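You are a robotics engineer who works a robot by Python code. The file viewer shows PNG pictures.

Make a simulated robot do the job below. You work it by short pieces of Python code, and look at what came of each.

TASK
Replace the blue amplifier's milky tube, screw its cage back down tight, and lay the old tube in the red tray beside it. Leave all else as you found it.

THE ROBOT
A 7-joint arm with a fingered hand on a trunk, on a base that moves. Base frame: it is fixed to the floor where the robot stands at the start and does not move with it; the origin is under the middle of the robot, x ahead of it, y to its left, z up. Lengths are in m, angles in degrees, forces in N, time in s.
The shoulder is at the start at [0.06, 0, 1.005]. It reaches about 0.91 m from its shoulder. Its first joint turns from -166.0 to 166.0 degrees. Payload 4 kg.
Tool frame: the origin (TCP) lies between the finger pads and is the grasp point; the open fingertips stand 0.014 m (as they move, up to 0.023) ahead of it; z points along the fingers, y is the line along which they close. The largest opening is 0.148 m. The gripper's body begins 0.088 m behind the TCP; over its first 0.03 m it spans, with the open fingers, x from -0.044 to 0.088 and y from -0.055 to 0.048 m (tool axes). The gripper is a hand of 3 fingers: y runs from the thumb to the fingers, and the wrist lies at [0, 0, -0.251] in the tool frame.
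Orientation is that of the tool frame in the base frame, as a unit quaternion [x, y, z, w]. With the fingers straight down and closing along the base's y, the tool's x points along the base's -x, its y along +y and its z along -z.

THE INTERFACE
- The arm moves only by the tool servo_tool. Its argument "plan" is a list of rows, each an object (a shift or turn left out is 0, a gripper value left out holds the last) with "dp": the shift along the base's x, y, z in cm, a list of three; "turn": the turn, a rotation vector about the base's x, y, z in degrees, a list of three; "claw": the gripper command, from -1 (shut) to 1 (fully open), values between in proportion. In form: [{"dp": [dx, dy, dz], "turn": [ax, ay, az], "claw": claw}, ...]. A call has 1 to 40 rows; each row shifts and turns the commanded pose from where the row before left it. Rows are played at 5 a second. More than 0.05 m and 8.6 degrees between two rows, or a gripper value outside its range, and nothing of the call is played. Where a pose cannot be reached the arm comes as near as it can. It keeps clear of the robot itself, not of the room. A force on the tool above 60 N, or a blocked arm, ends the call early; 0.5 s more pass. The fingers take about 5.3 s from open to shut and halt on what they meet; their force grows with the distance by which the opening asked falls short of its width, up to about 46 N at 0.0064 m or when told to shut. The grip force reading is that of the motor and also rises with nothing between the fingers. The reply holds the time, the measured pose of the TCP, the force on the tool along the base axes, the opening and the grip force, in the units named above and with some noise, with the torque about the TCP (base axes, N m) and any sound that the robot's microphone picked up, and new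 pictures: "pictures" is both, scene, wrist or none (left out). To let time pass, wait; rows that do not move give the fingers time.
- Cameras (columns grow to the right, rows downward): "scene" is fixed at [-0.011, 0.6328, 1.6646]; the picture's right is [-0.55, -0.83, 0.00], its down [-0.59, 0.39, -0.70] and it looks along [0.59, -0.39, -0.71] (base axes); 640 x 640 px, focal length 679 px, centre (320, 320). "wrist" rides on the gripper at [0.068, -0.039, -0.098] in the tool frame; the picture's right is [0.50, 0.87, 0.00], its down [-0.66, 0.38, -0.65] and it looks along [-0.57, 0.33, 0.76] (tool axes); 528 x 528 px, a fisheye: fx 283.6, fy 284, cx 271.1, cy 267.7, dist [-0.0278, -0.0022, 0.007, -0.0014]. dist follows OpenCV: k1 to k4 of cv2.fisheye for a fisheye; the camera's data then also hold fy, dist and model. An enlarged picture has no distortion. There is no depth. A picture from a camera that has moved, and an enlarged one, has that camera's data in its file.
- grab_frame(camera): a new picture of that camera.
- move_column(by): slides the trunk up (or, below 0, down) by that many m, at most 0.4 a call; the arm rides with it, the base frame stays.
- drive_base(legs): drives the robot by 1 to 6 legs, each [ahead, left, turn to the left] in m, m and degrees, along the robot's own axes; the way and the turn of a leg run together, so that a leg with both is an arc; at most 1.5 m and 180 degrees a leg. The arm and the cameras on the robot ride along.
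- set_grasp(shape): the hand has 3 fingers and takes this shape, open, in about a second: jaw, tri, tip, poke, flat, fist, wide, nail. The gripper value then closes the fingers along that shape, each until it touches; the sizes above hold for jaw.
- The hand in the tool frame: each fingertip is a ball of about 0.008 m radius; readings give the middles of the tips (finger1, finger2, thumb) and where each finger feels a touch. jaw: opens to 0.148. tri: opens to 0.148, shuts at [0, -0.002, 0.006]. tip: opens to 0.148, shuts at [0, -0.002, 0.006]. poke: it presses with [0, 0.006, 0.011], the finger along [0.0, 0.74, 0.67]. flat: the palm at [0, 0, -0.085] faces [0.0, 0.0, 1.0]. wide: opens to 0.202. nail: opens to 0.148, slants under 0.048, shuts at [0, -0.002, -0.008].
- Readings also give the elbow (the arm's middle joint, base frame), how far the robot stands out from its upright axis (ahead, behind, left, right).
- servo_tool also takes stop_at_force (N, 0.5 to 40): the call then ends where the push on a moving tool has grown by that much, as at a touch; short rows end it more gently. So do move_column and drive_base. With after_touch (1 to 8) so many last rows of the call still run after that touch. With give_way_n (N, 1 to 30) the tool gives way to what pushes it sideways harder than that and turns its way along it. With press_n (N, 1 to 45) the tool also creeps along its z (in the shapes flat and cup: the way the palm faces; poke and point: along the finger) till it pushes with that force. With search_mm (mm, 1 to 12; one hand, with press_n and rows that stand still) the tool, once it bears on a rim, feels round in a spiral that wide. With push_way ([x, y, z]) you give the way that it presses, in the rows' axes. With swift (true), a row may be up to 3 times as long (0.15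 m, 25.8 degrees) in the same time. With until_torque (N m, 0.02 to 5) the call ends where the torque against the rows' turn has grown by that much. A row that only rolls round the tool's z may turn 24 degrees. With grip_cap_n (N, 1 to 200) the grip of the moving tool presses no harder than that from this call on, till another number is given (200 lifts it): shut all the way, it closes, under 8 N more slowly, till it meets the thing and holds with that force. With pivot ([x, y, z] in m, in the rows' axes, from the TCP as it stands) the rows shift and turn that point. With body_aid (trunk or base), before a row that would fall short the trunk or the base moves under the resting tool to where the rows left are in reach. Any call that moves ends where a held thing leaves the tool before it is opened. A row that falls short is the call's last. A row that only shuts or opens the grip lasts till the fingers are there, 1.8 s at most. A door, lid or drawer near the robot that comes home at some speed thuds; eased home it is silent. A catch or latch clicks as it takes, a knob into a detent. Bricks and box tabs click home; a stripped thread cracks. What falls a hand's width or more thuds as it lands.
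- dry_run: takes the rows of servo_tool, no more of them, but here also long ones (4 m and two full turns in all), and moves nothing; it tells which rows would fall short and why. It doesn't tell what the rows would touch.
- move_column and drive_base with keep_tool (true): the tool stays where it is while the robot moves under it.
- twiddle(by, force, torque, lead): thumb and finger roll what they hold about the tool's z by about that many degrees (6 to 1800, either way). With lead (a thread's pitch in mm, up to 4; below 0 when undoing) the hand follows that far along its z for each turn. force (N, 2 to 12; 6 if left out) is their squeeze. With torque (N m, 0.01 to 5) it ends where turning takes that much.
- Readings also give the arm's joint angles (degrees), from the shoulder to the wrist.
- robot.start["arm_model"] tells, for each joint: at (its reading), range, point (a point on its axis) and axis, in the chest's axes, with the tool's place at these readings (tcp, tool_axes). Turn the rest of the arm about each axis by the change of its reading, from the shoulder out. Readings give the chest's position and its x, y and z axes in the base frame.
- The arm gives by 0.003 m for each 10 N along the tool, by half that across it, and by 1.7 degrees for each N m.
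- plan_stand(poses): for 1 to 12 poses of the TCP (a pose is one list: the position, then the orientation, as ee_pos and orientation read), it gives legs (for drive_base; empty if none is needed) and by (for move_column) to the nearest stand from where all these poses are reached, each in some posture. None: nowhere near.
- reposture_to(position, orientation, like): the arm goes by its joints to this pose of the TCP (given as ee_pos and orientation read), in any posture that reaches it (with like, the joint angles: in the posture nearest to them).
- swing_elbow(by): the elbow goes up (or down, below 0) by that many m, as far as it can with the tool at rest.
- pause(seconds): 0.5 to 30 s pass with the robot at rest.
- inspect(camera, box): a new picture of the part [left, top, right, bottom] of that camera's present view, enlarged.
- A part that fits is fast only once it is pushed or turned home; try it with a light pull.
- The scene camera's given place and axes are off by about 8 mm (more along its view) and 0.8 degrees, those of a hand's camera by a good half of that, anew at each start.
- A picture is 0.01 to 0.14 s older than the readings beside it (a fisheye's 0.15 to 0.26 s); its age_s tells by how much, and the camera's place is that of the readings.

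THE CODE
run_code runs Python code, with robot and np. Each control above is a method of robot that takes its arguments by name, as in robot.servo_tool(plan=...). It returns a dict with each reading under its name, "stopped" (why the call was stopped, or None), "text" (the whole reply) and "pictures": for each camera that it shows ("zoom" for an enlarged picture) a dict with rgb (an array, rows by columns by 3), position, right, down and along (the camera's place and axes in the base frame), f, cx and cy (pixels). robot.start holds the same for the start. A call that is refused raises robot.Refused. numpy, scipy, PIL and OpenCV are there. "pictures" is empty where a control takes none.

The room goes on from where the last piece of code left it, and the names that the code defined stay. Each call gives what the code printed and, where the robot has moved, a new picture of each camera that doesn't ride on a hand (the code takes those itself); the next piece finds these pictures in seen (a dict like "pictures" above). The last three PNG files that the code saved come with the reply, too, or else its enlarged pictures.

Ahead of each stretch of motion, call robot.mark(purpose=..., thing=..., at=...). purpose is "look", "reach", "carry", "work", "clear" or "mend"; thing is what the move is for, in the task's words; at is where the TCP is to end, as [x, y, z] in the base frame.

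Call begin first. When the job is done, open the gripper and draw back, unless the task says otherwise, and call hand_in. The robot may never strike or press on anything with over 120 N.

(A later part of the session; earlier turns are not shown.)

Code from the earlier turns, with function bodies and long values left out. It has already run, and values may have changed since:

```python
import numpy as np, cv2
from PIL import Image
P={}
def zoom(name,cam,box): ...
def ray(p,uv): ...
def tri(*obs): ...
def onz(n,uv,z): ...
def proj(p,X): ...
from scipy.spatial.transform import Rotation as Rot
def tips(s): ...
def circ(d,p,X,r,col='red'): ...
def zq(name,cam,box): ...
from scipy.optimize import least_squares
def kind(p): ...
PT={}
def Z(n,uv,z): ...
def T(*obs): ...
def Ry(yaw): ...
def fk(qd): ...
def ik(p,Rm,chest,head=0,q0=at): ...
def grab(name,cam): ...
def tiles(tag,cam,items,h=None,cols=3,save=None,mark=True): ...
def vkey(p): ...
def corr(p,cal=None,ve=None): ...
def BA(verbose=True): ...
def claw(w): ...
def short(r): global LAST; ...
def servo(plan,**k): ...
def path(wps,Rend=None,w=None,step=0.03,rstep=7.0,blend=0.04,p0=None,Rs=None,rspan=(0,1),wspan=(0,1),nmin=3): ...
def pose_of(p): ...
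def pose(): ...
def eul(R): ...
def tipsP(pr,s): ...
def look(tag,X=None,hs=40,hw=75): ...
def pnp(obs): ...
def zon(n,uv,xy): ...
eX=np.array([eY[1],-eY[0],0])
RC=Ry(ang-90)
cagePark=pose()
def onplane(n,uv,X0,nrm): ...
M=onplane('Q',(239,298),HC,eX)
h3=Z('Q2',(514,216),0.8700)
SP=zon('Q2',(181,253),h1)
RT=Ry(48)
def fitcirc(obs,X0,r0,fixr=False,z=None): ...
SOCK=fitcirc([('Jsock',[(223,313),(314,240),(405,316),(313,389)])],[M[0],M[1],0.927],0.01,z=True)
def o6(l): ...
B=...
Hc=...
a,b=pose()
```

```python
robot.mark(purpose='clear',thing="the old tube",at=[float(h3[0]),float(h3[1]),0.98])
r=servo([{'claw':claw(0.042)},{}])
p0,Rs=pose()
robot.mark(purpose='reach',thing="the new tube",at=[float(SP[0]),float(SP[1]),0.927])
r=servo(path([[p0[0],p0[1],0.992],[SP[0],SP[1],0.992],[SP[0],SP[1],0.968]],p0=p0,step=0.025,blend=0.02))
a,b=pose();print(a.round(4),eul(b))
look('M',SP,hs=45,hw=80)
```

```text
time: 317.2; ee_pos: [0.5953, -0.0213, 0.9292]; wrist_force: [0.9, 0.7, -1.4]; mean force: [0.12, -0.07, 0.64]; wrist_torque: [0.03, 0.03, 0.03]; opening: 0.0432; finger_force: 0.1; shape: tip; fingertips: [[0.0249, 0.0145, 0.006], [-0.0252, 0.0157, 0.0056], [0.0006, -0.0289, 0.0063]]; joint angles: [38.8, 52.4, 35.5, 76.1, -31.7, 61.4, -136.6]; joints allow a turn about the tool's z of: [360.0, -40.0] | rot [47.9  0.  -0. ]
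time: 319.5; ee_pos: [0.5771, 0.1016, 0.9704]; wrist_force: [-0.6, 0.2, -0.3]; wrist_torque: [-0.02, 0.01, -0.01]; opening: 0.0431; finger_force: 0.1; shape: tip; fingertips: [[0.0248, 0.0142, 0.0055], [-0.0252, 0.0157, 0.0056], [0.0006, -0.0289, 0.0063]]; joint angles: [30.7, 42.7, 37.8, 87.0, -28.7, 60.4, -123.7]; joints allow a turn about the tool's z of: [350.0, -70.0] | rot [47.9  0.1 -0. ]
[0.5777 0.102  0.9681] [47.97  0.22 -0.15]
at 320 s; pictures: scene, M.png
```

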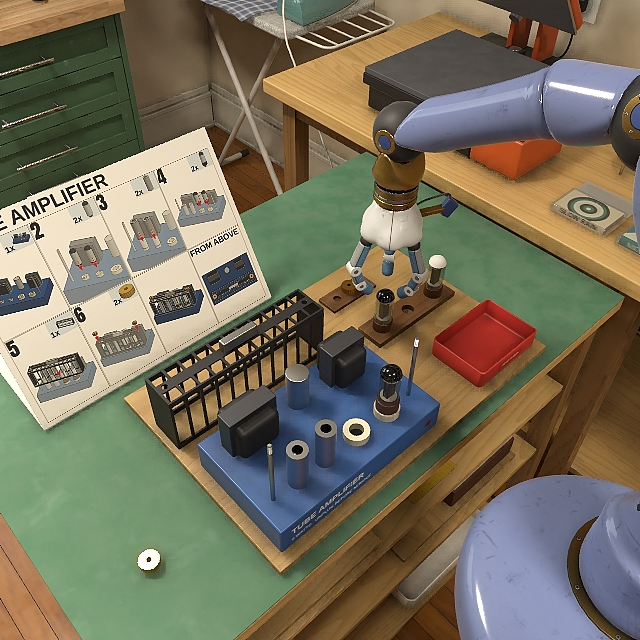

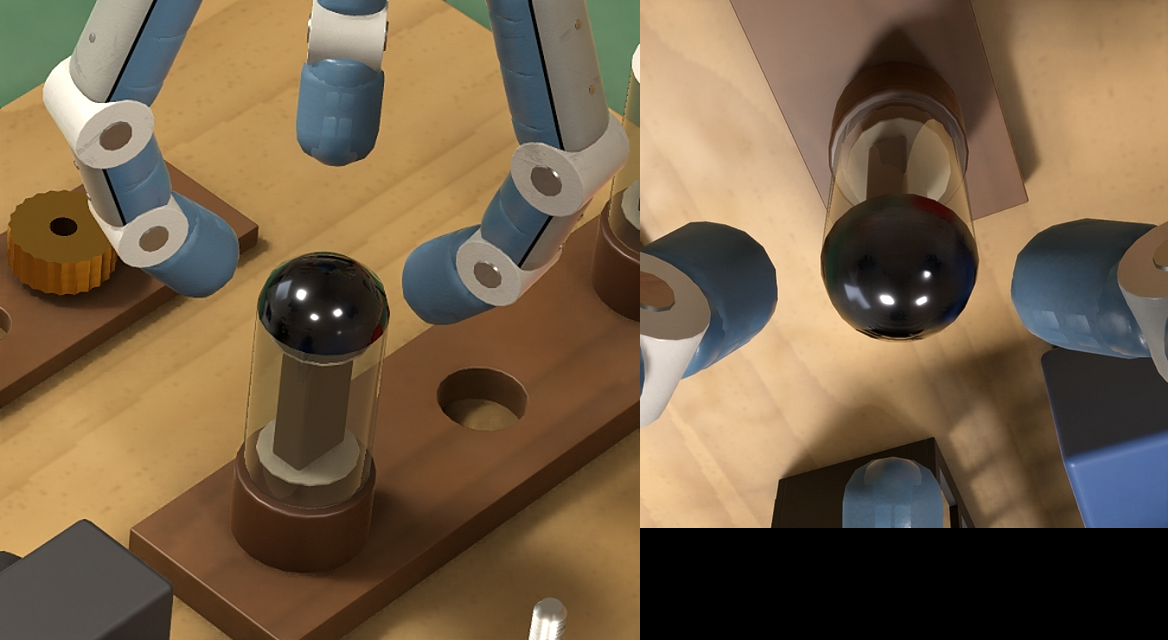

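```python
m=Z('Mw',(259,262),SP[2]);print(m,T(('Ms',(323,317)),('Mw',(259,262))));p0,Rs=pose()
r=servo(path([[m[0],m[1],0.9275]],p0=p0,step=0.01),stop_at_force=4)
if r['stopped'] is None:
    r=servo([{'claw':-1},{},{}],grip_cap_n=22)
a,b=pose();print(a.round(4),eul(b))
look('M',a-[0,0,0.022],hs=45,hw=80)
```

```text
[0.5769 0.0985 0.935 ] (array([0.5782, 0.1007, 0.9324]), [1.2, 1.2])
time: 321.7; ee_pos: [0.5766, 0.1002, 0.9286]; wrist_force: [-0.3, 0.2, -0.6]; wrist_torque: [0.0, 0.02, -0.05]; opening: 0.0431; finger_force: 0.0; shape: tip; fingertips: [[0.0248, 0.0142, 0.0055], [-0.0252, 0.0157, 0.0056], [0.0006, -0.0289, 0.0063]]; joint angles: [29.8, 46.1, 35.8, 88.6, -30.8, 55.5, -122.5]; joints allow a turn about the tool's z of: [350.0, -70.0] | rot [47.9  0.  -0. ]
time: 323.4; ee_pos: [0.5765, 0.1001, 0.9286]; wrist_force: [0.8, -0.4, 0.7]; mean force: [0.17, 0.08, 0.18]; wrist_torque: [0.04, 0.02, 0.01]; opening: 0.0257; finger_force: 21.9; shape: tip; fingertips: [[0.015, 0.0079, 0.0044], [-0.0179, 0.0111, 0.0058], [0.0001, -0.0175, 0.0049]]; touch: [[0.0105, 0.0071, 0.0049], [-0.0145, 0.008, 0.0051], [-0.0002, -0.0146, 0.0051]]; joint angles: [29.9, 46.1, 35.8, 88.7, -30.9, 55.4, -122.5]; joints allow a turn about the tool's z of: [350.0, -70.0] | rot [47.9  0.  -0. ]
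[0.578  0.0991 0.9279] [47.93  0.1  -0.05]
at 323 s; pictures: scene, M.png
```

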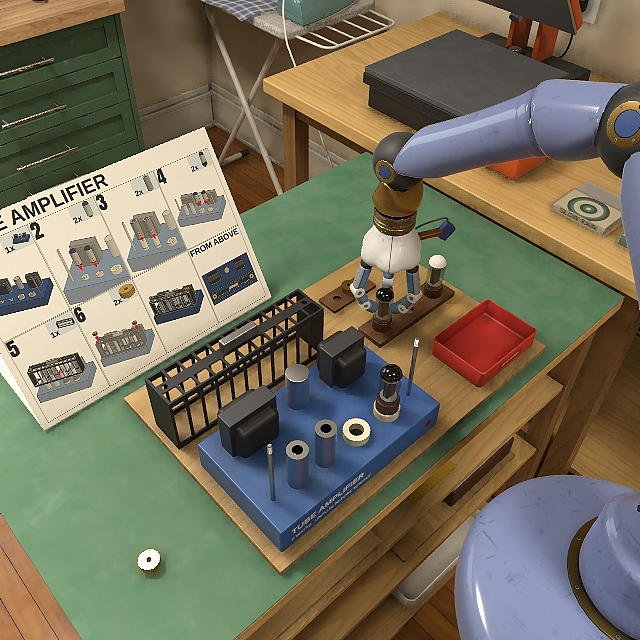

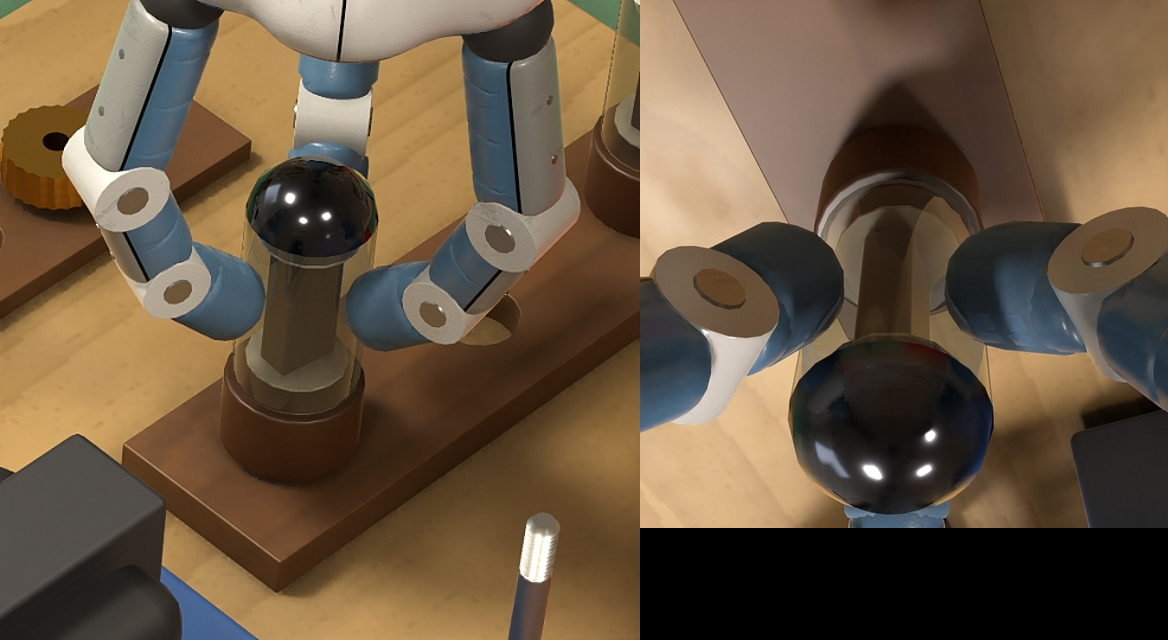

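```python
p0,Rs=pose();sk=SOCK[0][:3]
robot.mark(purpose='carry',thing="the new tube",at=[float(sk[0]),float(sk[1]),0.985])
t=sk-[0.001,0.002,0]
r=servo([{'dp':[0,0,0.4]},{'dp':[0,0,0.8]}]+path([[p0[0],p0[1],1.11],[t[0],t[1],1.11],[t[0],t[1],1.004]],p0=p0+[0,0,0.012],step=0.03,blend=0.04))
a,b=pose();print(a.round(4),eul(b))
look('M',M-[0,0,0.03],hs=50,hw=80)
tiles('J','scene',[('sock',[M[0],M[1],0.94])],h=27,mark=False)
tiles('Jw','wrist',[('sock',[M[0],M[1],0.94])],h=36,mark=False)
```

```text
time: 328.0; ee_pos: [0.4014, 0.2811, 1.0059]; wrist_force: [0.2, 0.0, -1.1]; wrist_torque: [0.01, 0.01, 0.02]; opening: 0.0263; finger_force: 21.8; shape: tip; fingertips: [[0.0149, 0.0094, 0.0048], [-0.0179, 0.0111, 0.0058], [0.0001, -0.0185, 0.0037]]; touch: [[0.0103, 0.0075, 0.0055], [-0.0144, 0.0094, 0.0056], [-0.0005, -0.013, 0.0049]]; joint angles: [24.6, 16.9, 51.0, 121.3, -17.4, 49.4, -101.2]; joints allow a turn about the tool's z of: [290.0, -110.0] | rot [47.9  0.1 -0. ]
[0.402  0.2817 1.0037] [47.94  0.22 -0.07]
Jsock [324. 318.]
Jwsock [264. 278.]
at 328 s; pictures: scene, M.png, J.png, Jw.png
```

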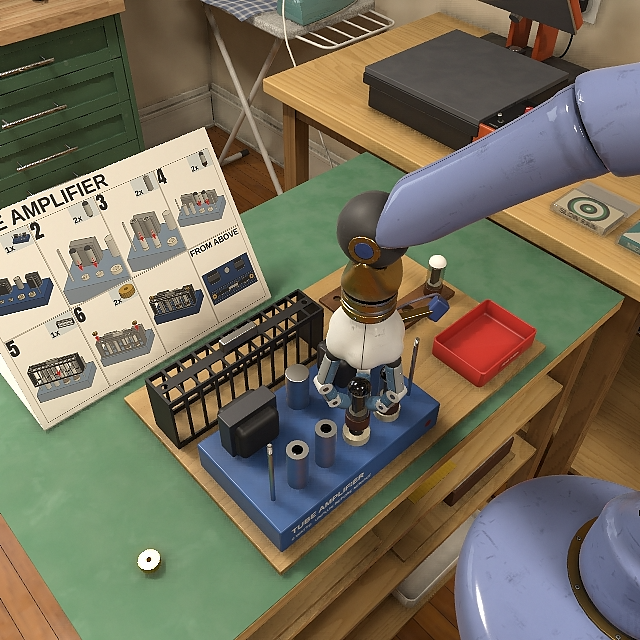

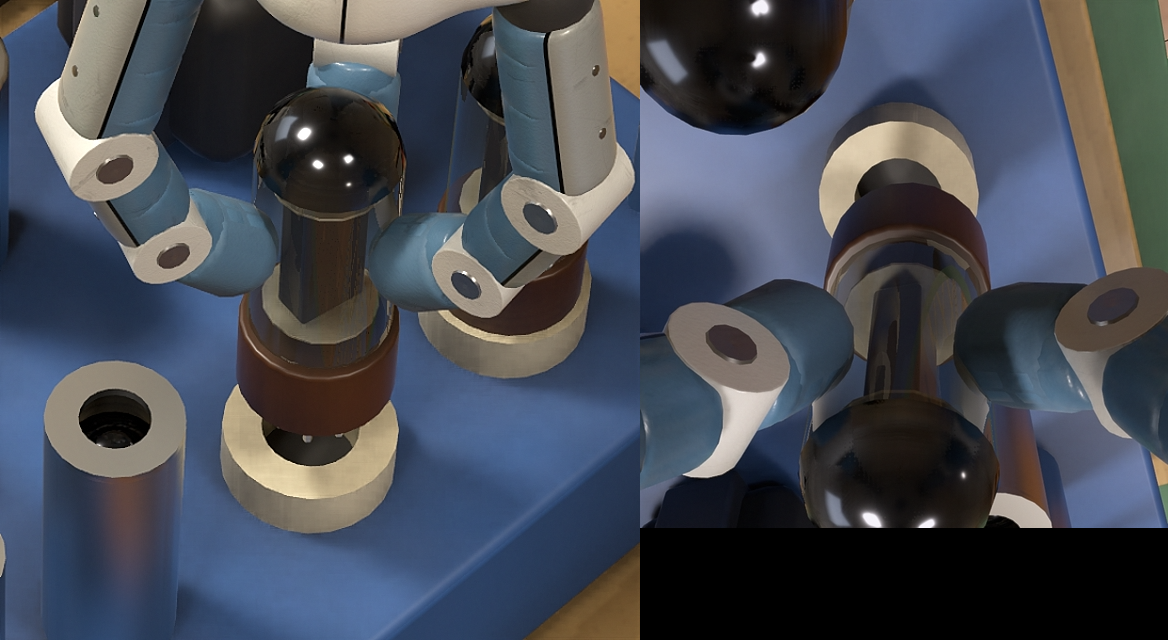

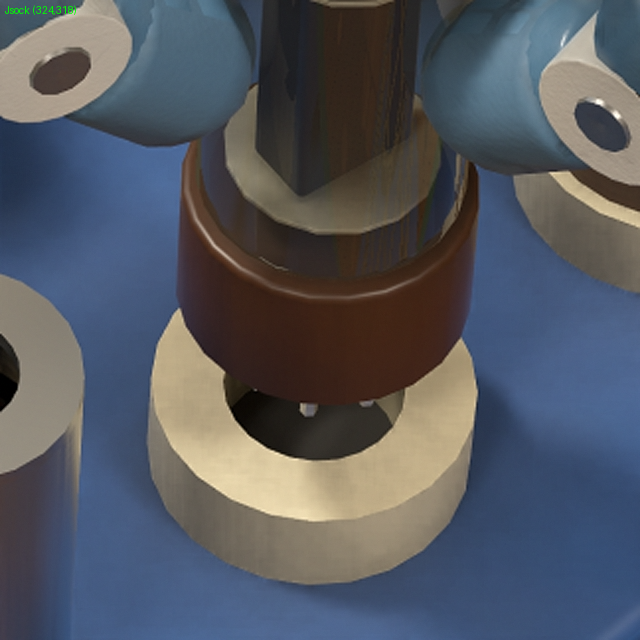

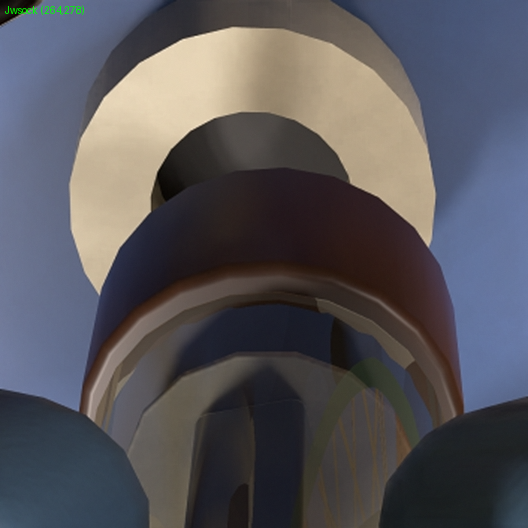

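```python
B=fitcirc([('Jsock',[(177,285),(205,355),(260,391),(320,403),(385,395),(440,362),(470,305)]),('Jwsock',[(104,280),(150,212),(215,174),(282,167),(350,183),(410,225),(448,290)])],[sk[0],sk[1],0.946],0.016);print(B)
Hc=fitcirc([('Jsock',[(150,385),(200,481),(320,521),(430,480),(478,390)]),('Jwsock',[(69,188),(110,92),(175,40),(245,27),(360,57),(423,137),(436,200)])],sk,0.018);print(Hc)
print(B[0]-Hc[0],T(('Ms',(329,161)),('Mw',(259,484))))
```

```text
(array([0.4025, 0.2847, 0.9483, 0.0158]), array([-0.3,  0.1,  0. , -0. ,  0.2,  0.4,  0.6,  0.2,  0.1,  0. , -0.3,
       -0.4, -0.5, -0.3, -0. ,  0. ]))
(array([0.4044, 0.2829, 0.9261, 0.0179]), array([ 0.1,  0.2,  0. , -0.4,  0.3, -0.2, -0.2,  0.2, -0.1,  0.2, -0.1,
       -0.1, -0. , -0. ]))
[-0.0019  0.0018  0.0222 -0.0021] (array([0.4037, 0.2849, 1.0145]), [1.0, 1.0])
at 328 s; pictures: none, as the robot has not moved
```

```python
r=servo([{'dp':[0.08,-0.085,-0.25]}]*2+[{'dp':[0,0,-0.2]}]*9,stop_at_force=4)
a,b=pose();print(a.round(4),eul(b))
look('M',M-[0,0,0.03],hs=50,hw=80)
tiles('J','scene',[('sock',[M[0],M[1],0.94])],h=27,mark=False)
tiles('Jw','wrist',[('sock',[M[0],M[1],0.935])],h=36,mark=False)
```

```text
time: 331.0; ee_pos: [0.4019, 0.2802, 0.9828]; wrist_force: [-1.7, -2.2, -0.9]; wrist_torque: [-0.1, 0.0, -0.04]; opening: 0.0258; finger_force: 21.8; shape: tip; fingertips: [[0.0147, 0.0097, 0.0057], [-0.0179, 0.0111, 0.0058], [0.0, -0.0169, 0.0039]]; touch: [[0.011, 0.009, 0.0042], [-0.0142, 0.0096, 0.0049], [-0.0008, -0.013, 0.0041]]; joint angles: [22.4, 19.8, 48.8, 122.6, -20.8, 46.2, -98.4]; joints allow a turn about the tool's z of: [290.0, -110.0]; heard: snap; stopped in row 11: the force on the tool changed by as much as was asked; the commanded pose now lies on the row's line, as far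 along as the tool got | rot [47.9  0.1 -0. ]
[0.4032 0.28   0.9827] [47.92  0.16 -0.13]
Jsock [324. 318.]
Jwsock [261. 271.]
at 331 s; pictures: scene, M.png, J.png, Jw.png
```

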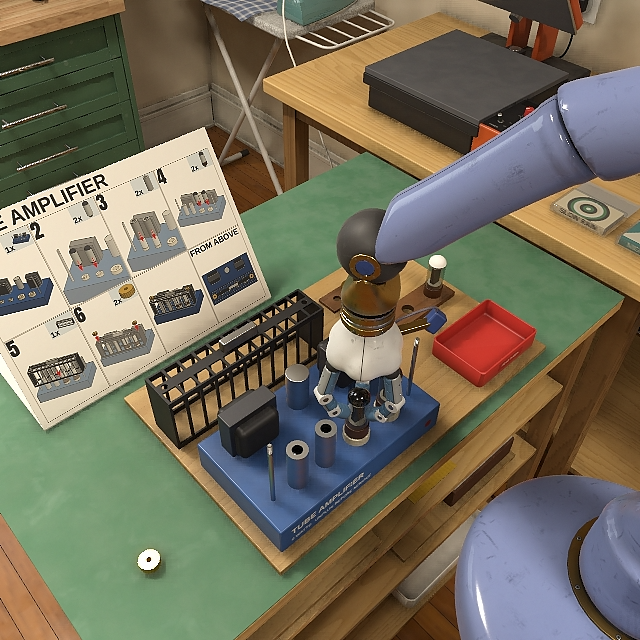

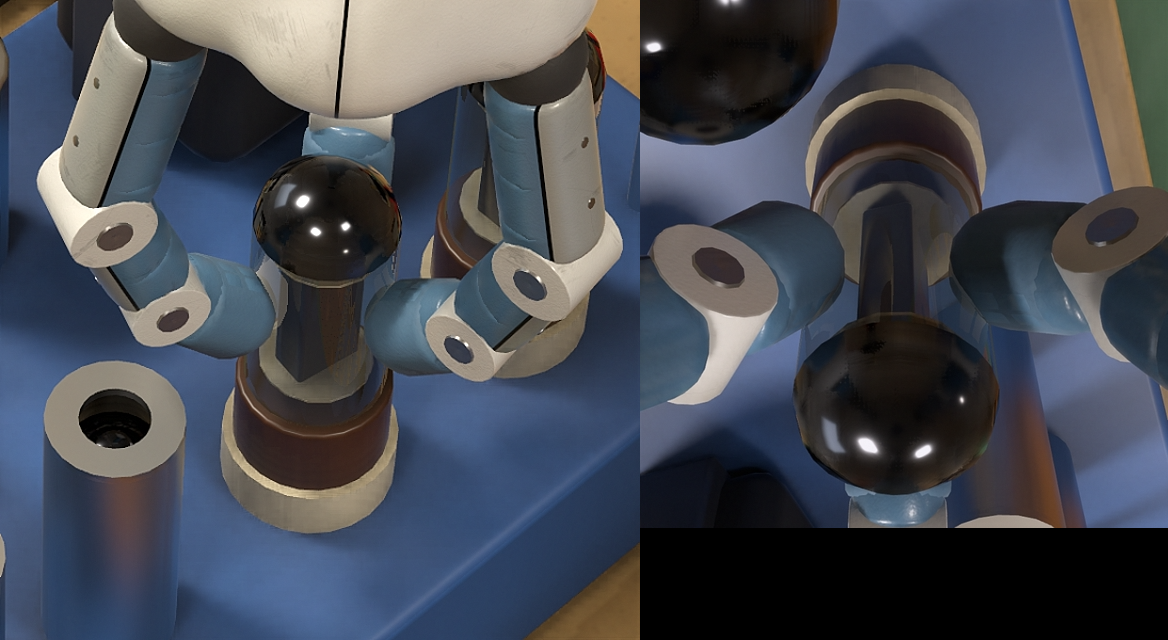

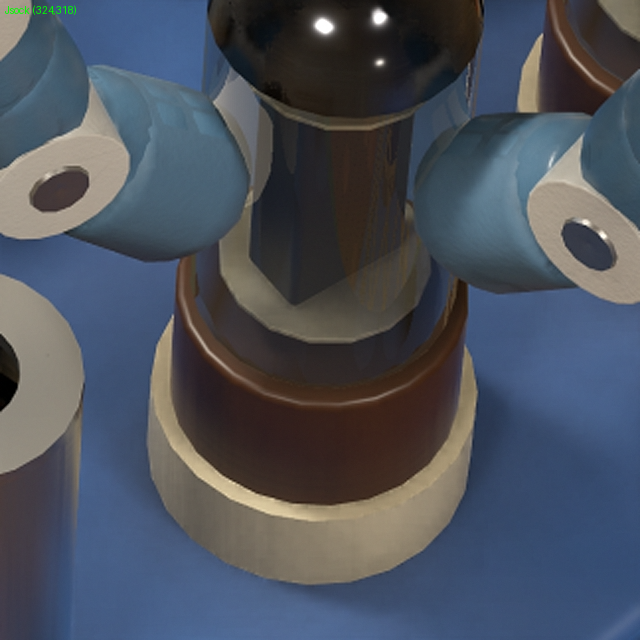

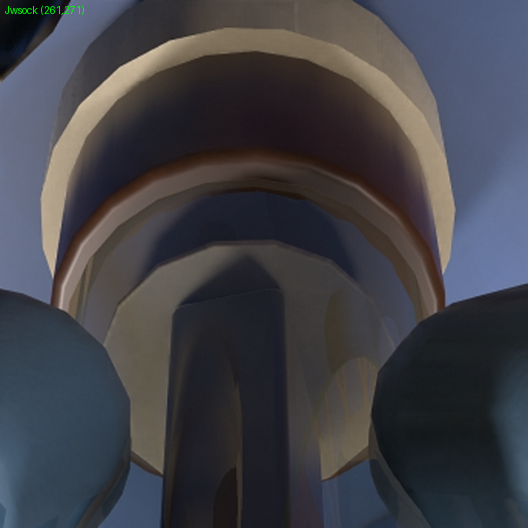

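```python
robot.mark(purpose='work',thing="the new tube",at=[float(sk[0]),float(sk[1]),0.982])
r=servo([{'dp':[0,0,-0.1]}]*3+[{},{},{}],stop_at_force=14)
a,b=pose();print(a.round(4),eul(b))
```

```text
time: 332.3; ee_pos: [0.402, 0.2799, 0.9824]; wrist_force: [-2.4, 0.5, 6.6]; mean force: [-2.77, 0.84, 6.12]; wrist_torque: [-0.02, 0.0, 0.01]; opening: 0.0261; finger_force: 21.6; shape: tip; fingertips: [[0.0147, 0.0097, 0.0057], [-0.0174, 0.0128, 0.0046], [0.0, -0.0169, 0.0039]]; touch: [[0.0112, 0.009, 0.0051], [-0.0141, 0.0091, 0.0055], [-0.0007, -0.0124, 0.004]]; joint angles: [22.6, 19.9, 48.8, 122.6, -20.8, 46.0, -98.6]; joints allow a turn about the tool's z of: [290.0, -110.0] | rot [47.9  0.  -0. ]
[0.403  0.2801 0.981 ] [47.92  0.06 -0.11]
at 332 s; pictures: scene
```

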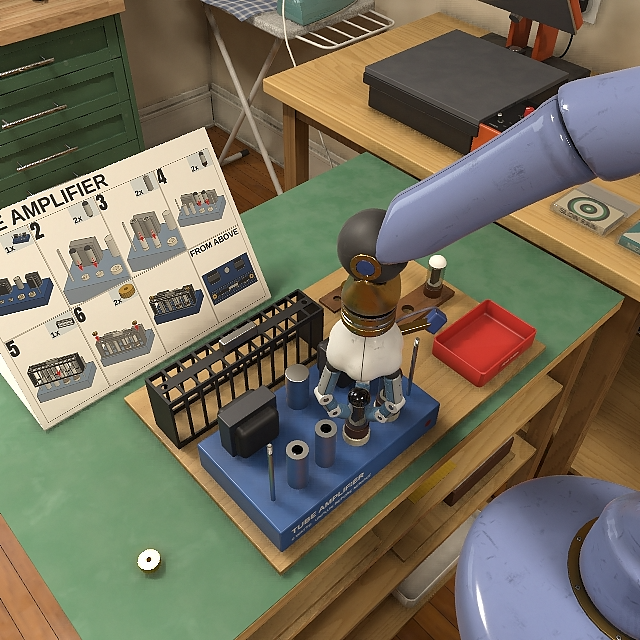

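```python
r=servo([{'dp':[0,0,0.1]}]*4+[{},{},{},{}])
a,b=pose();print(a.round(4),eul(b))
look('M',M-[0,0,0.03],hs=50,hw=80)
A=P['refTs']['rgb'][340:560,200:420];B=P['Ms']['rgb'][340:560,200:420]
Image.fromarray(cv2.resize(np.hstack([A,B]),None,fx=3,fy=3,interpolation=cv2.INTER_CUBIC)).save('cmp.png')
```

```text
time: 334.0; ee_pos: [0.402, 0.2799, 0.9831]; wrist_force: [-3.4, 1.3, -3.2]; mean force: [-2.64, 1.03, -5.07]; wrist_torque: [-0.05, 0.01, 0.0]; opening: 0.026; finger_force: 21.8; shape: tip; fingertips: [[0.0147, 0.0097, 0.0057], [-0.0174, 0.0128, 0.0046], [0.0, -0.0169, 0.0039]]; touch: [[0.0106, 0.0082, 0.0053], [-0.0136, 0.0091, 0.0056], [-0.0011, -0.0117, 0.0036]]; joint angles: [22.6, 19.7, 48.9, 122.6, -20.6, 46.3, -98.7]; joints allow a turn about the tool's z of: [290.0, -110.0] | rot [47.9  0.1 -0. ]
[0.4026 0.2801 0.9833] [47.86  0.21 -0.21]
at 334 s; pictures: scene, M.png, cmp.png
```

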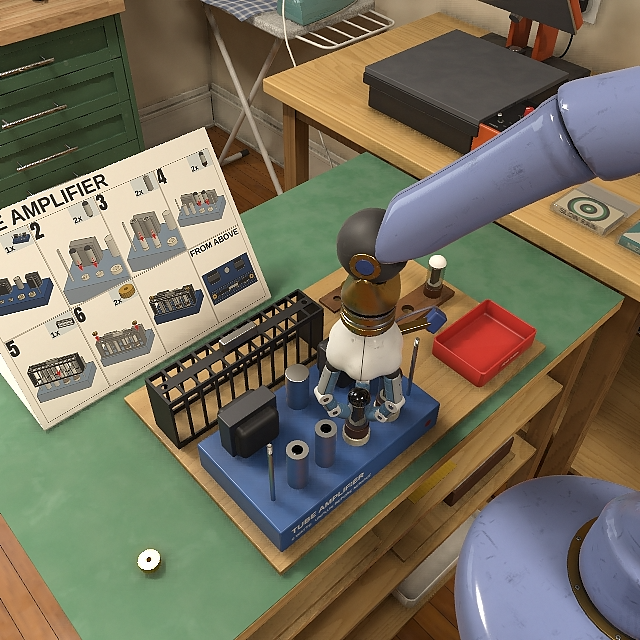

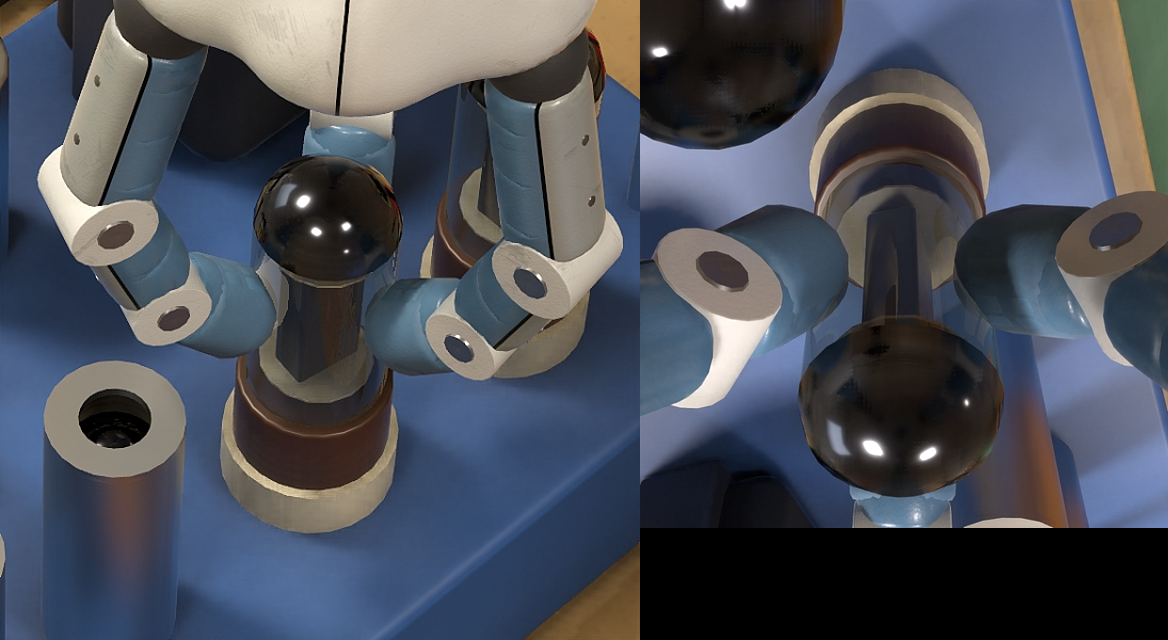

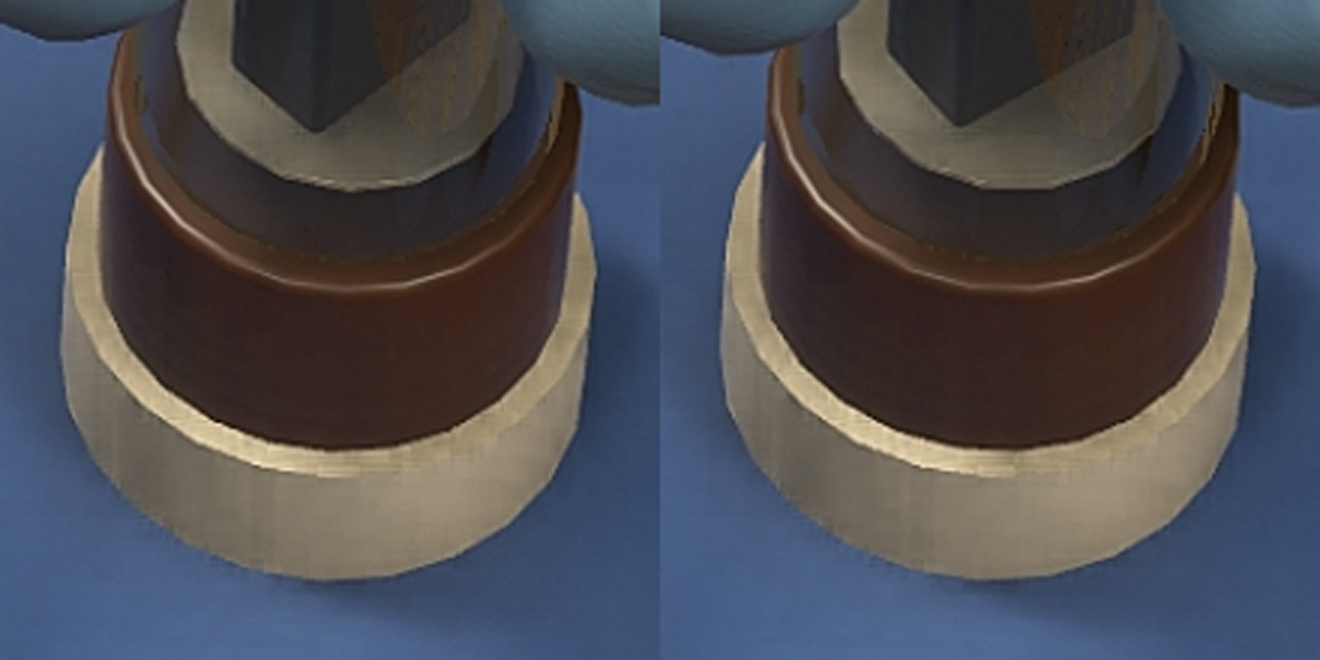

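```python
robot.mark(purpose='clear',thing="the new tube",at=[float(sk[0]),float(sk[1]),1.04])
r=servo([{'dp':[0,0.1,-0.12],'claw':claw(0.040)},{'claw':claw(0.0401)},{}])
p0,Rs=pose();g=cagePark[0]
robot.mark(purpose='reach',thing="the cage",at=[float(g[0]),float(g[1]),0.977])
r=servo(path([[p0[0],p0[1],1.08],[g[0],g[1],1.06],[g[0],g[1],1.0]],RC,p0=p0,Rs=RT,step=0.03,rstep=8,rspan=(0.15,0.95),blend=0.04))
a,b=pose();print(a.round(4),eul(b))
look('M',g-0.005*eX,hs=70,hw=90)
```

```text
time: 335.1; ee_pos: [0.4035, 0.281, 0.9829]; wrist_force: [0.2, -0.9, -0.6]; mean force: [-0.75, -0.96, 0.52]; wrist_torque: [0.01, 0.02, 0.0]; opening: 0.0403; finger_force: 0.2; shape: tip; fingertips: [[0.0246, 0.0139, 0.005], [-0.0226, 0.0144, 0.0061], [-0.0003, -0.0258, 0.0048]]; joint angles: [22.2, 20.0, 48.8, 122.3, -20.9, 46.3, -98.3]; joints allow a turn about the tool's z of: [290.0, -110.0] | rot [47.9  0.  -0. ]
time: 340.0; ee_pos: [0.6003, 0.3473, 1.0015]; wrist_force: [0.2, -0.2, -0.7]; wrist_torque: [-0.04, 0.04, 0.02]; opening: 0.0417; finger_force: 0.0; shape: tip; fingertips: [[0.0239, 0.0148, 0.0052], [-0.0239, 0.014, 0.0052], [0.0003, -0.028, 0.0063]]; joint angles: [-8.9, 45.5, 19.1, 67.9, -14.1, 69.0, 19.2]; joints allow a turn about the tool's z of: [170.0, -210.0] | rot [-81.4   0.3   0.3]
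[0.6    0.3483 1.0005] [-81.38   0.27   0.29]
at 340 s; pictures: scene, M.png
```

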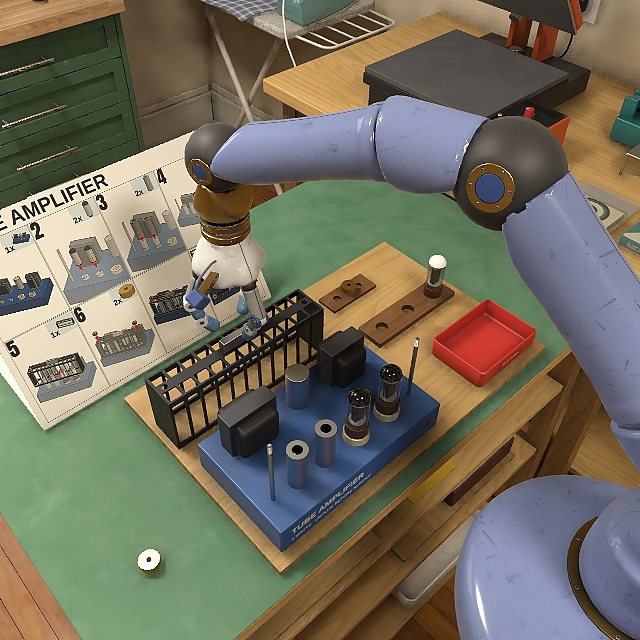

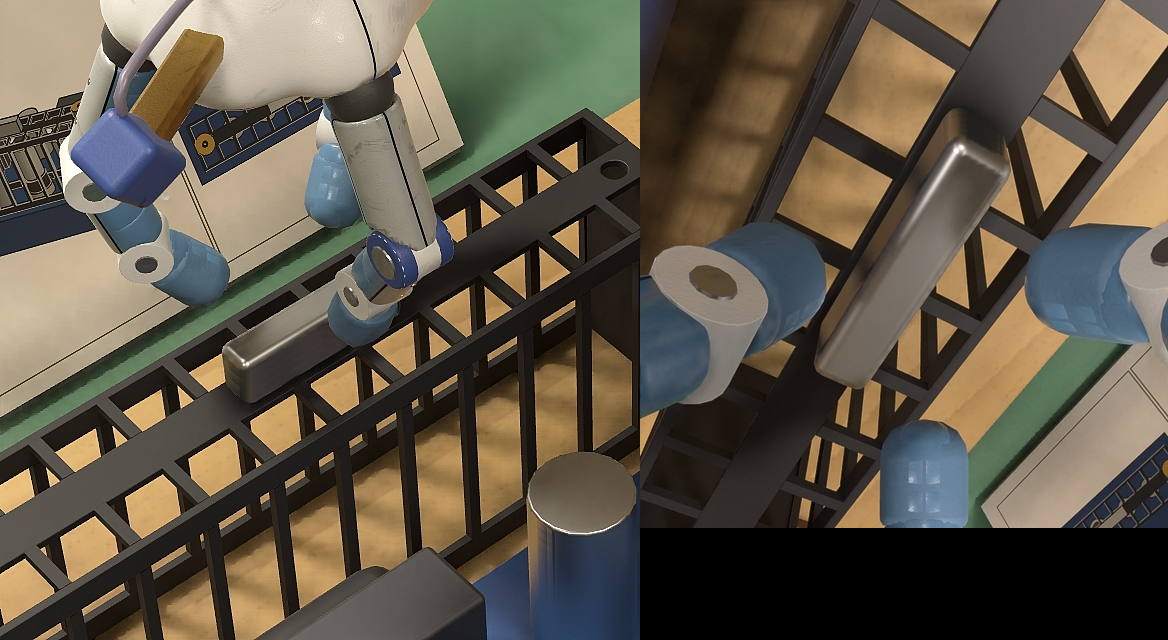

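```python
hw=np.mean([Z('Mw',uv,0.975) for uv in [(317,137),(372,170),(222,390),(174,366)]],axis=0);print(hw, hw+0.005*eX)
p0,Rs=pose();g=hw+0.005*eX
r=servo(path([[g[0],g[1],0.9768]],p0=p0,step=0.008,w=0.028),stop_at_force=4)
r=servo([{'claw':-1},{},{}],grip_cap_n=30)
a,b=pose();print(a.round(4),eul(b))
grab('W6','wrist');
```

```text
[0.59445 0.3475  0.975  ] [0.59939195 0.34825969 0.975     ]
time: 341.6; ee_pos: [0.5981, 0.3488, 0.98]; wrist_force: [0.3, -0.4, -0.1]; wrist_torque: [0.0, 0.02, 0.02]; opening: 0.0275; finger_force: 0.0; shape: tip; fingertips: [[0.0174, 0.0104, 0.0043], [-0.0168, 0.0102, 0.0051], [0.0005, -0.0211, 0.0056]]; joint angles: [-8.0, 46.9, 20.5, 69.9, -15.8, 66.0, 20.3]; joints allow a turn about the tool's z of: [180.0, -210.0] | rot [-81.4   0.3   0.4]
time: 343.8; ee_pos: [0.5987, 0.3484, 0.9789]; wrist_force: [0.7, -0.5, -0.4]; mean force: [0.28, 0.04, 0.08]; wrist_torque: [-0.03, 0.03, 0.01]; opening: 0.0139; finger_force: 29.9; shape: tip; fingertips: [[0.0017, 0.0058, 0.0035], [-0.0084, 0.0061, 0.0018], [-0.0005, -0.0158, 0.0053]]; touch: [[-0.0002, 0.0038, 0.0036], -, [-0.0004, -0.0123, 0.0054]]; joint angles: [-8.0, 47.0, 20.5, 69.9, -15.8, 65.9, 20.2]; joints allow a turn about the tool's z of: [180.0, -210.0] | rot [-81.1   0.3   0.4]
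[0.6002 0.3494 0.9777] [-81.3    0.2    0.35]
at 344 s; pictures: scene, W6.png
```

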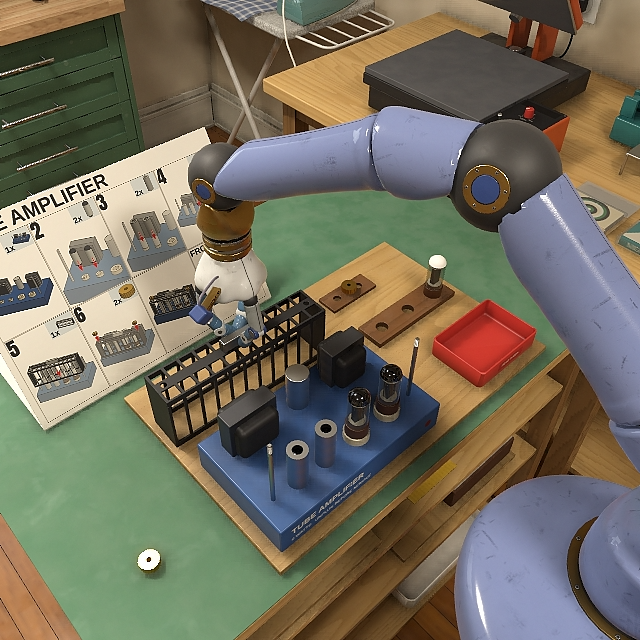

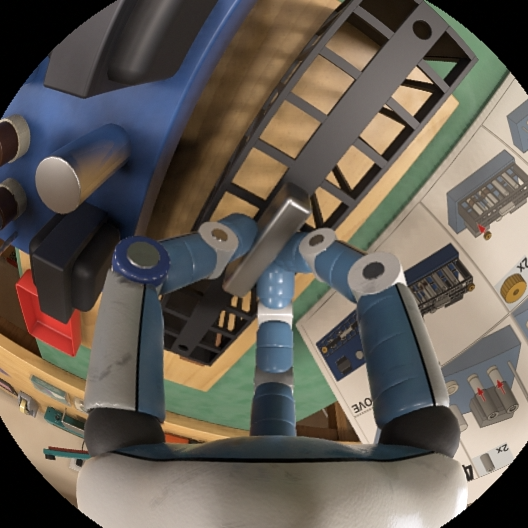

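```python
look('M',hw,hs=30,hw=70)
```

```text
at 344 s; pictures: M.png
```

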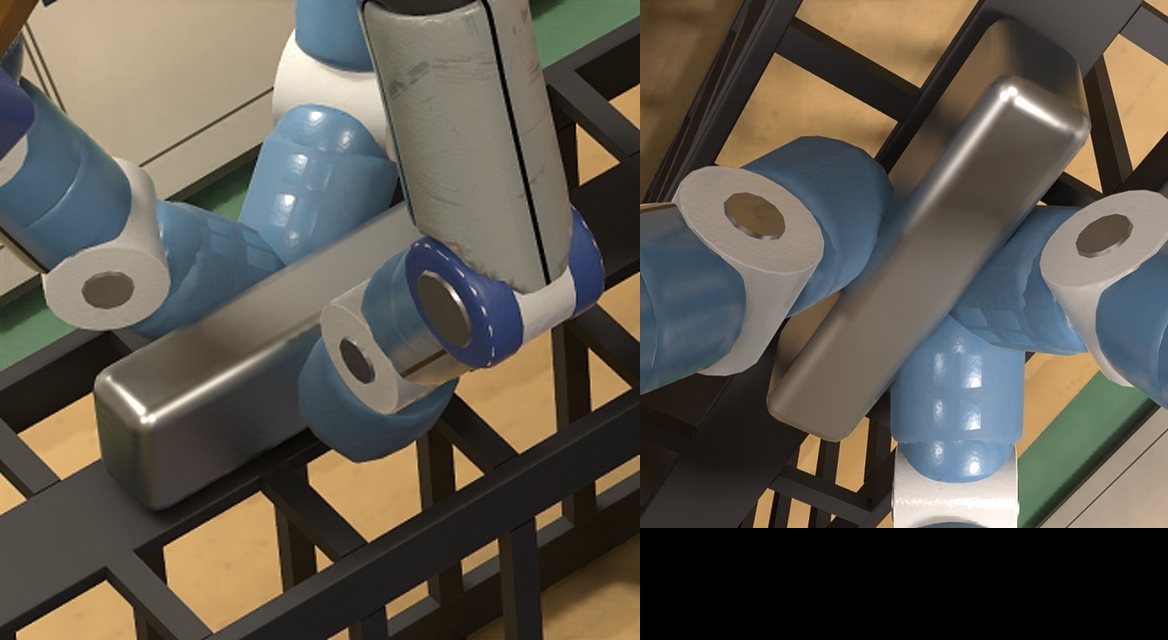

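```python
robot.mark(purpose='carry',thing="the cage",at=[0.4055,0.302,1.033])
zoom('O1','scene',[130,270,340,480])
r=servo([{'dp':[0,0,0.2]}]*2+[{'dp':[0,0,0.5]}]*4)
a,b=pose();print(a.round(4),eul(b))
zoom('O2','scene',[130,270,340,480])
grab('W7','wrist');
```

```text
time: 345.4; ee_pos: [0.5998, 0.3469, 1.0018]; wrist_force: [-0.3, 0.6, -3.2]; wrist_torque: [-0.02, -0.04, -0.01]; opening: 0.0138; finger_force: 29.7; shape: tip; fingertips: [[0.0017, 0.0058, 0.0035], [-0.0084, 0.0061, 0.0018], [-0.0005, -0.0158, 0.0053]]; touch: [[0.0, 0.0038, 0.004], -, [-0.0004, -0.0116, 0.005]]; joint angles: [-7.9, 45.5, 20.7, 68.3, -15.2, 68.9, 19.8]; joints allow a turn about the tool's z of: [180.0, -210.0] | rot [-81.1   0.3   0.4]
[0.6004 0.3478 1.0011] [-81.3    0.22   0.34]
at 345 s; pictures: scene, O1.png, O2.png, W7.png
```

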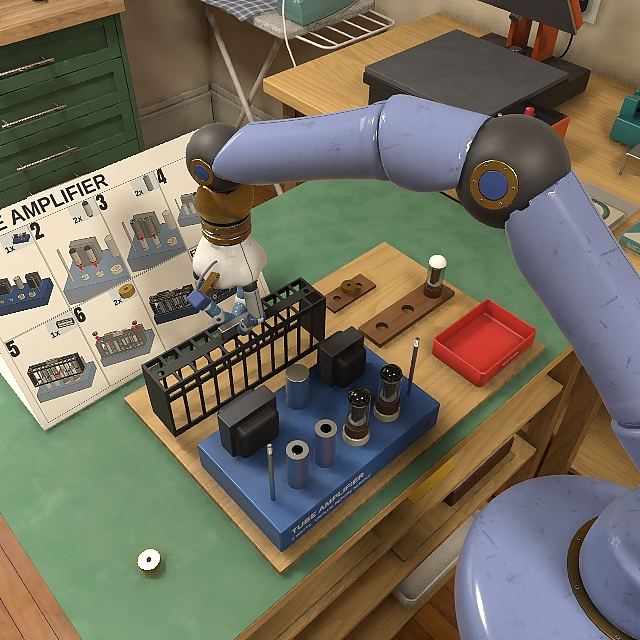

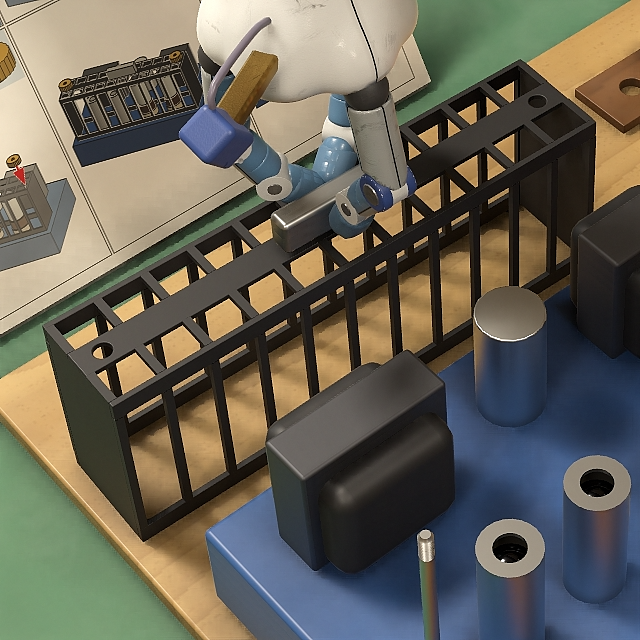

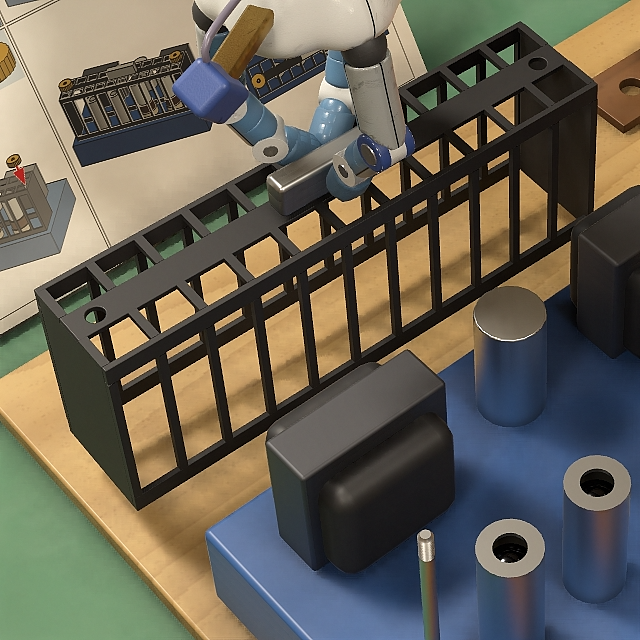

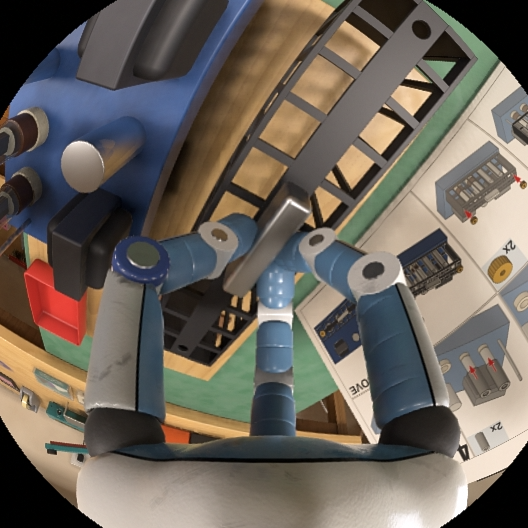

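```python
CM={'FRt':PT['cFRt'],'FLt':PT['cFLt'],'BRt':PT['cBRt'],'BLt':PT['cBLt'],'FRb':PT['cFRb'],'FLb':PT['cFLt']-[0,0,0.1002],'BLb':PT['cBLt']-[0,0,0.1002],
    'hR':Z('JnutR',(316,360),1.0164),'hL':Z('JnutL',(323,341),1.0164)}
studR=zon('JnutR',(325,276),PT['nutR']);studL=Z('JnutL',(316,274),1.0293);studR=Z('JnutR',(325,276),1.0293);print(CM['hR'],CM['hL'],studR,studL)
CC=(CM['hR']+CM['hL'])/2
def cagefit(obs):
    def f(x):
        R=Rot.from_rotvec(x[3:]);r=[]
        for pn,k,uv in obs:
            X=R.apply(CM[k]-CC)+CC+x[:3];o,d=ray(corr(pn),uv);v=X-o;r+=list((v-(v@d)*d)*1000)
        return r
    s=least_squares(f,np.zeros(6),x_scale=1e-3)
    print('shift',s.x[:3].round(4),'rot',np.degrees(s.x[3:]).round(2),'res',np.linalg.norm(np.reshape(s.fun,(-1,3)),axis=1).round(1));return s.x
x1=cagefit([('O1','hL',(102,351)),('O1','hR',(538,101)),('O1','BLt',(43,325)),('O1','FLt',(112,405)),('O1','BRt',(522,59)),('O1','FRt',(595,121)),('O1','FLb',(143,541)),('O1','BLb',(77,462))])
x2=cagefit([('O2','hL',(95,315)),('O2','hR',(538,64)),('O2','BLt',(35,290)),('O2','FLt',(105,371)),('O2','BRt',(522,21)),('O2','FRt',(597,85)),('O2','FLb',(138,511)),('O2','BLb',(70,431))])
print(CC+x2[:3]-a)
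```

```text
[0.4183 0.1825 1.0164] [0.3833 0.4222 1.0164] [0.4188 0.1826 1.0293] [0.3822 0.4229 1.0293]
shift [ 0.194   0.0469 -0.0525] rot [-0.03 -0.82 -2.13] res [1.6 0.2 0.7 0.9 0.6 0.5 0.4 0.3]
shift [ 0.1935  0.0466 -0.0285] rot [-0.16 -1.12 -1.99] res [1.1 0.4 0.8 0.8 0.6 0.1 0.1 0.3]
[-0.00609838  0.00114657 -0.01323328]
at 345 s; pictures: none, as the robot has not moved
```

```python
p0,Rs=pose();SC=(studR+studL)/2
RC2=Rot.from_rotvec(np.radians([0,0.5,2.2]))*RC
r=servo(path([[p0[0],p0[1],1.175],[SC[0]+0.005,SC[1],1.175],[SC[0]+0.005,SC[1],1.155]],RC2,p0=p0,Rs=RC,step=0.02,blend=0.04))
a,b=pose();print(a.round(4),eul(b))
zoom('O2','scene',[222,245,472,495])
grab('W7','wrist');
tiles('X','wrist',[('hL',studL+[0,0,0.11]),('hR',studR+[0,0,0.11]),('sL',studL),('sR',studR)],h=25,cols=2)
```

```text
time: 350.1; ee_pos: [0.4046, 0.3048, 1.157]; wrist_force: [0.4, -1.1, -3.5]; wrist_torque: [0.03, 0.0, -0.02]; opening: 0.0134; finger_force: 30.0; shape: tip; fingertips: [[0.0034, 0.0055, 0.0048], [-0.0059, 0.0064, 0.0024], [-0.0005, -0.0158, 0.0053]]; touch: [[0.0026, 0.0033, 0.0051], -, [-0.0004, -0.0123, 0.0047]]; joint angles: [-1.3, 3.7, 22.9, 102.2, -0.9, 74.9, 13.6]; joints allow a turn about the tool's z of: [160.0, -180.0] | rot [-79.1   0.7   0.3]
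[0.4056 0.3057 1.156 ] [-79.13   0.71   0.31]
XhL [ 82. 280.]
XhR [274. 253.]
XsL [240. 301.]
XsR [267. 266.]
at 350 s; pictures: scene, O2.png, W7.png, X.png
```

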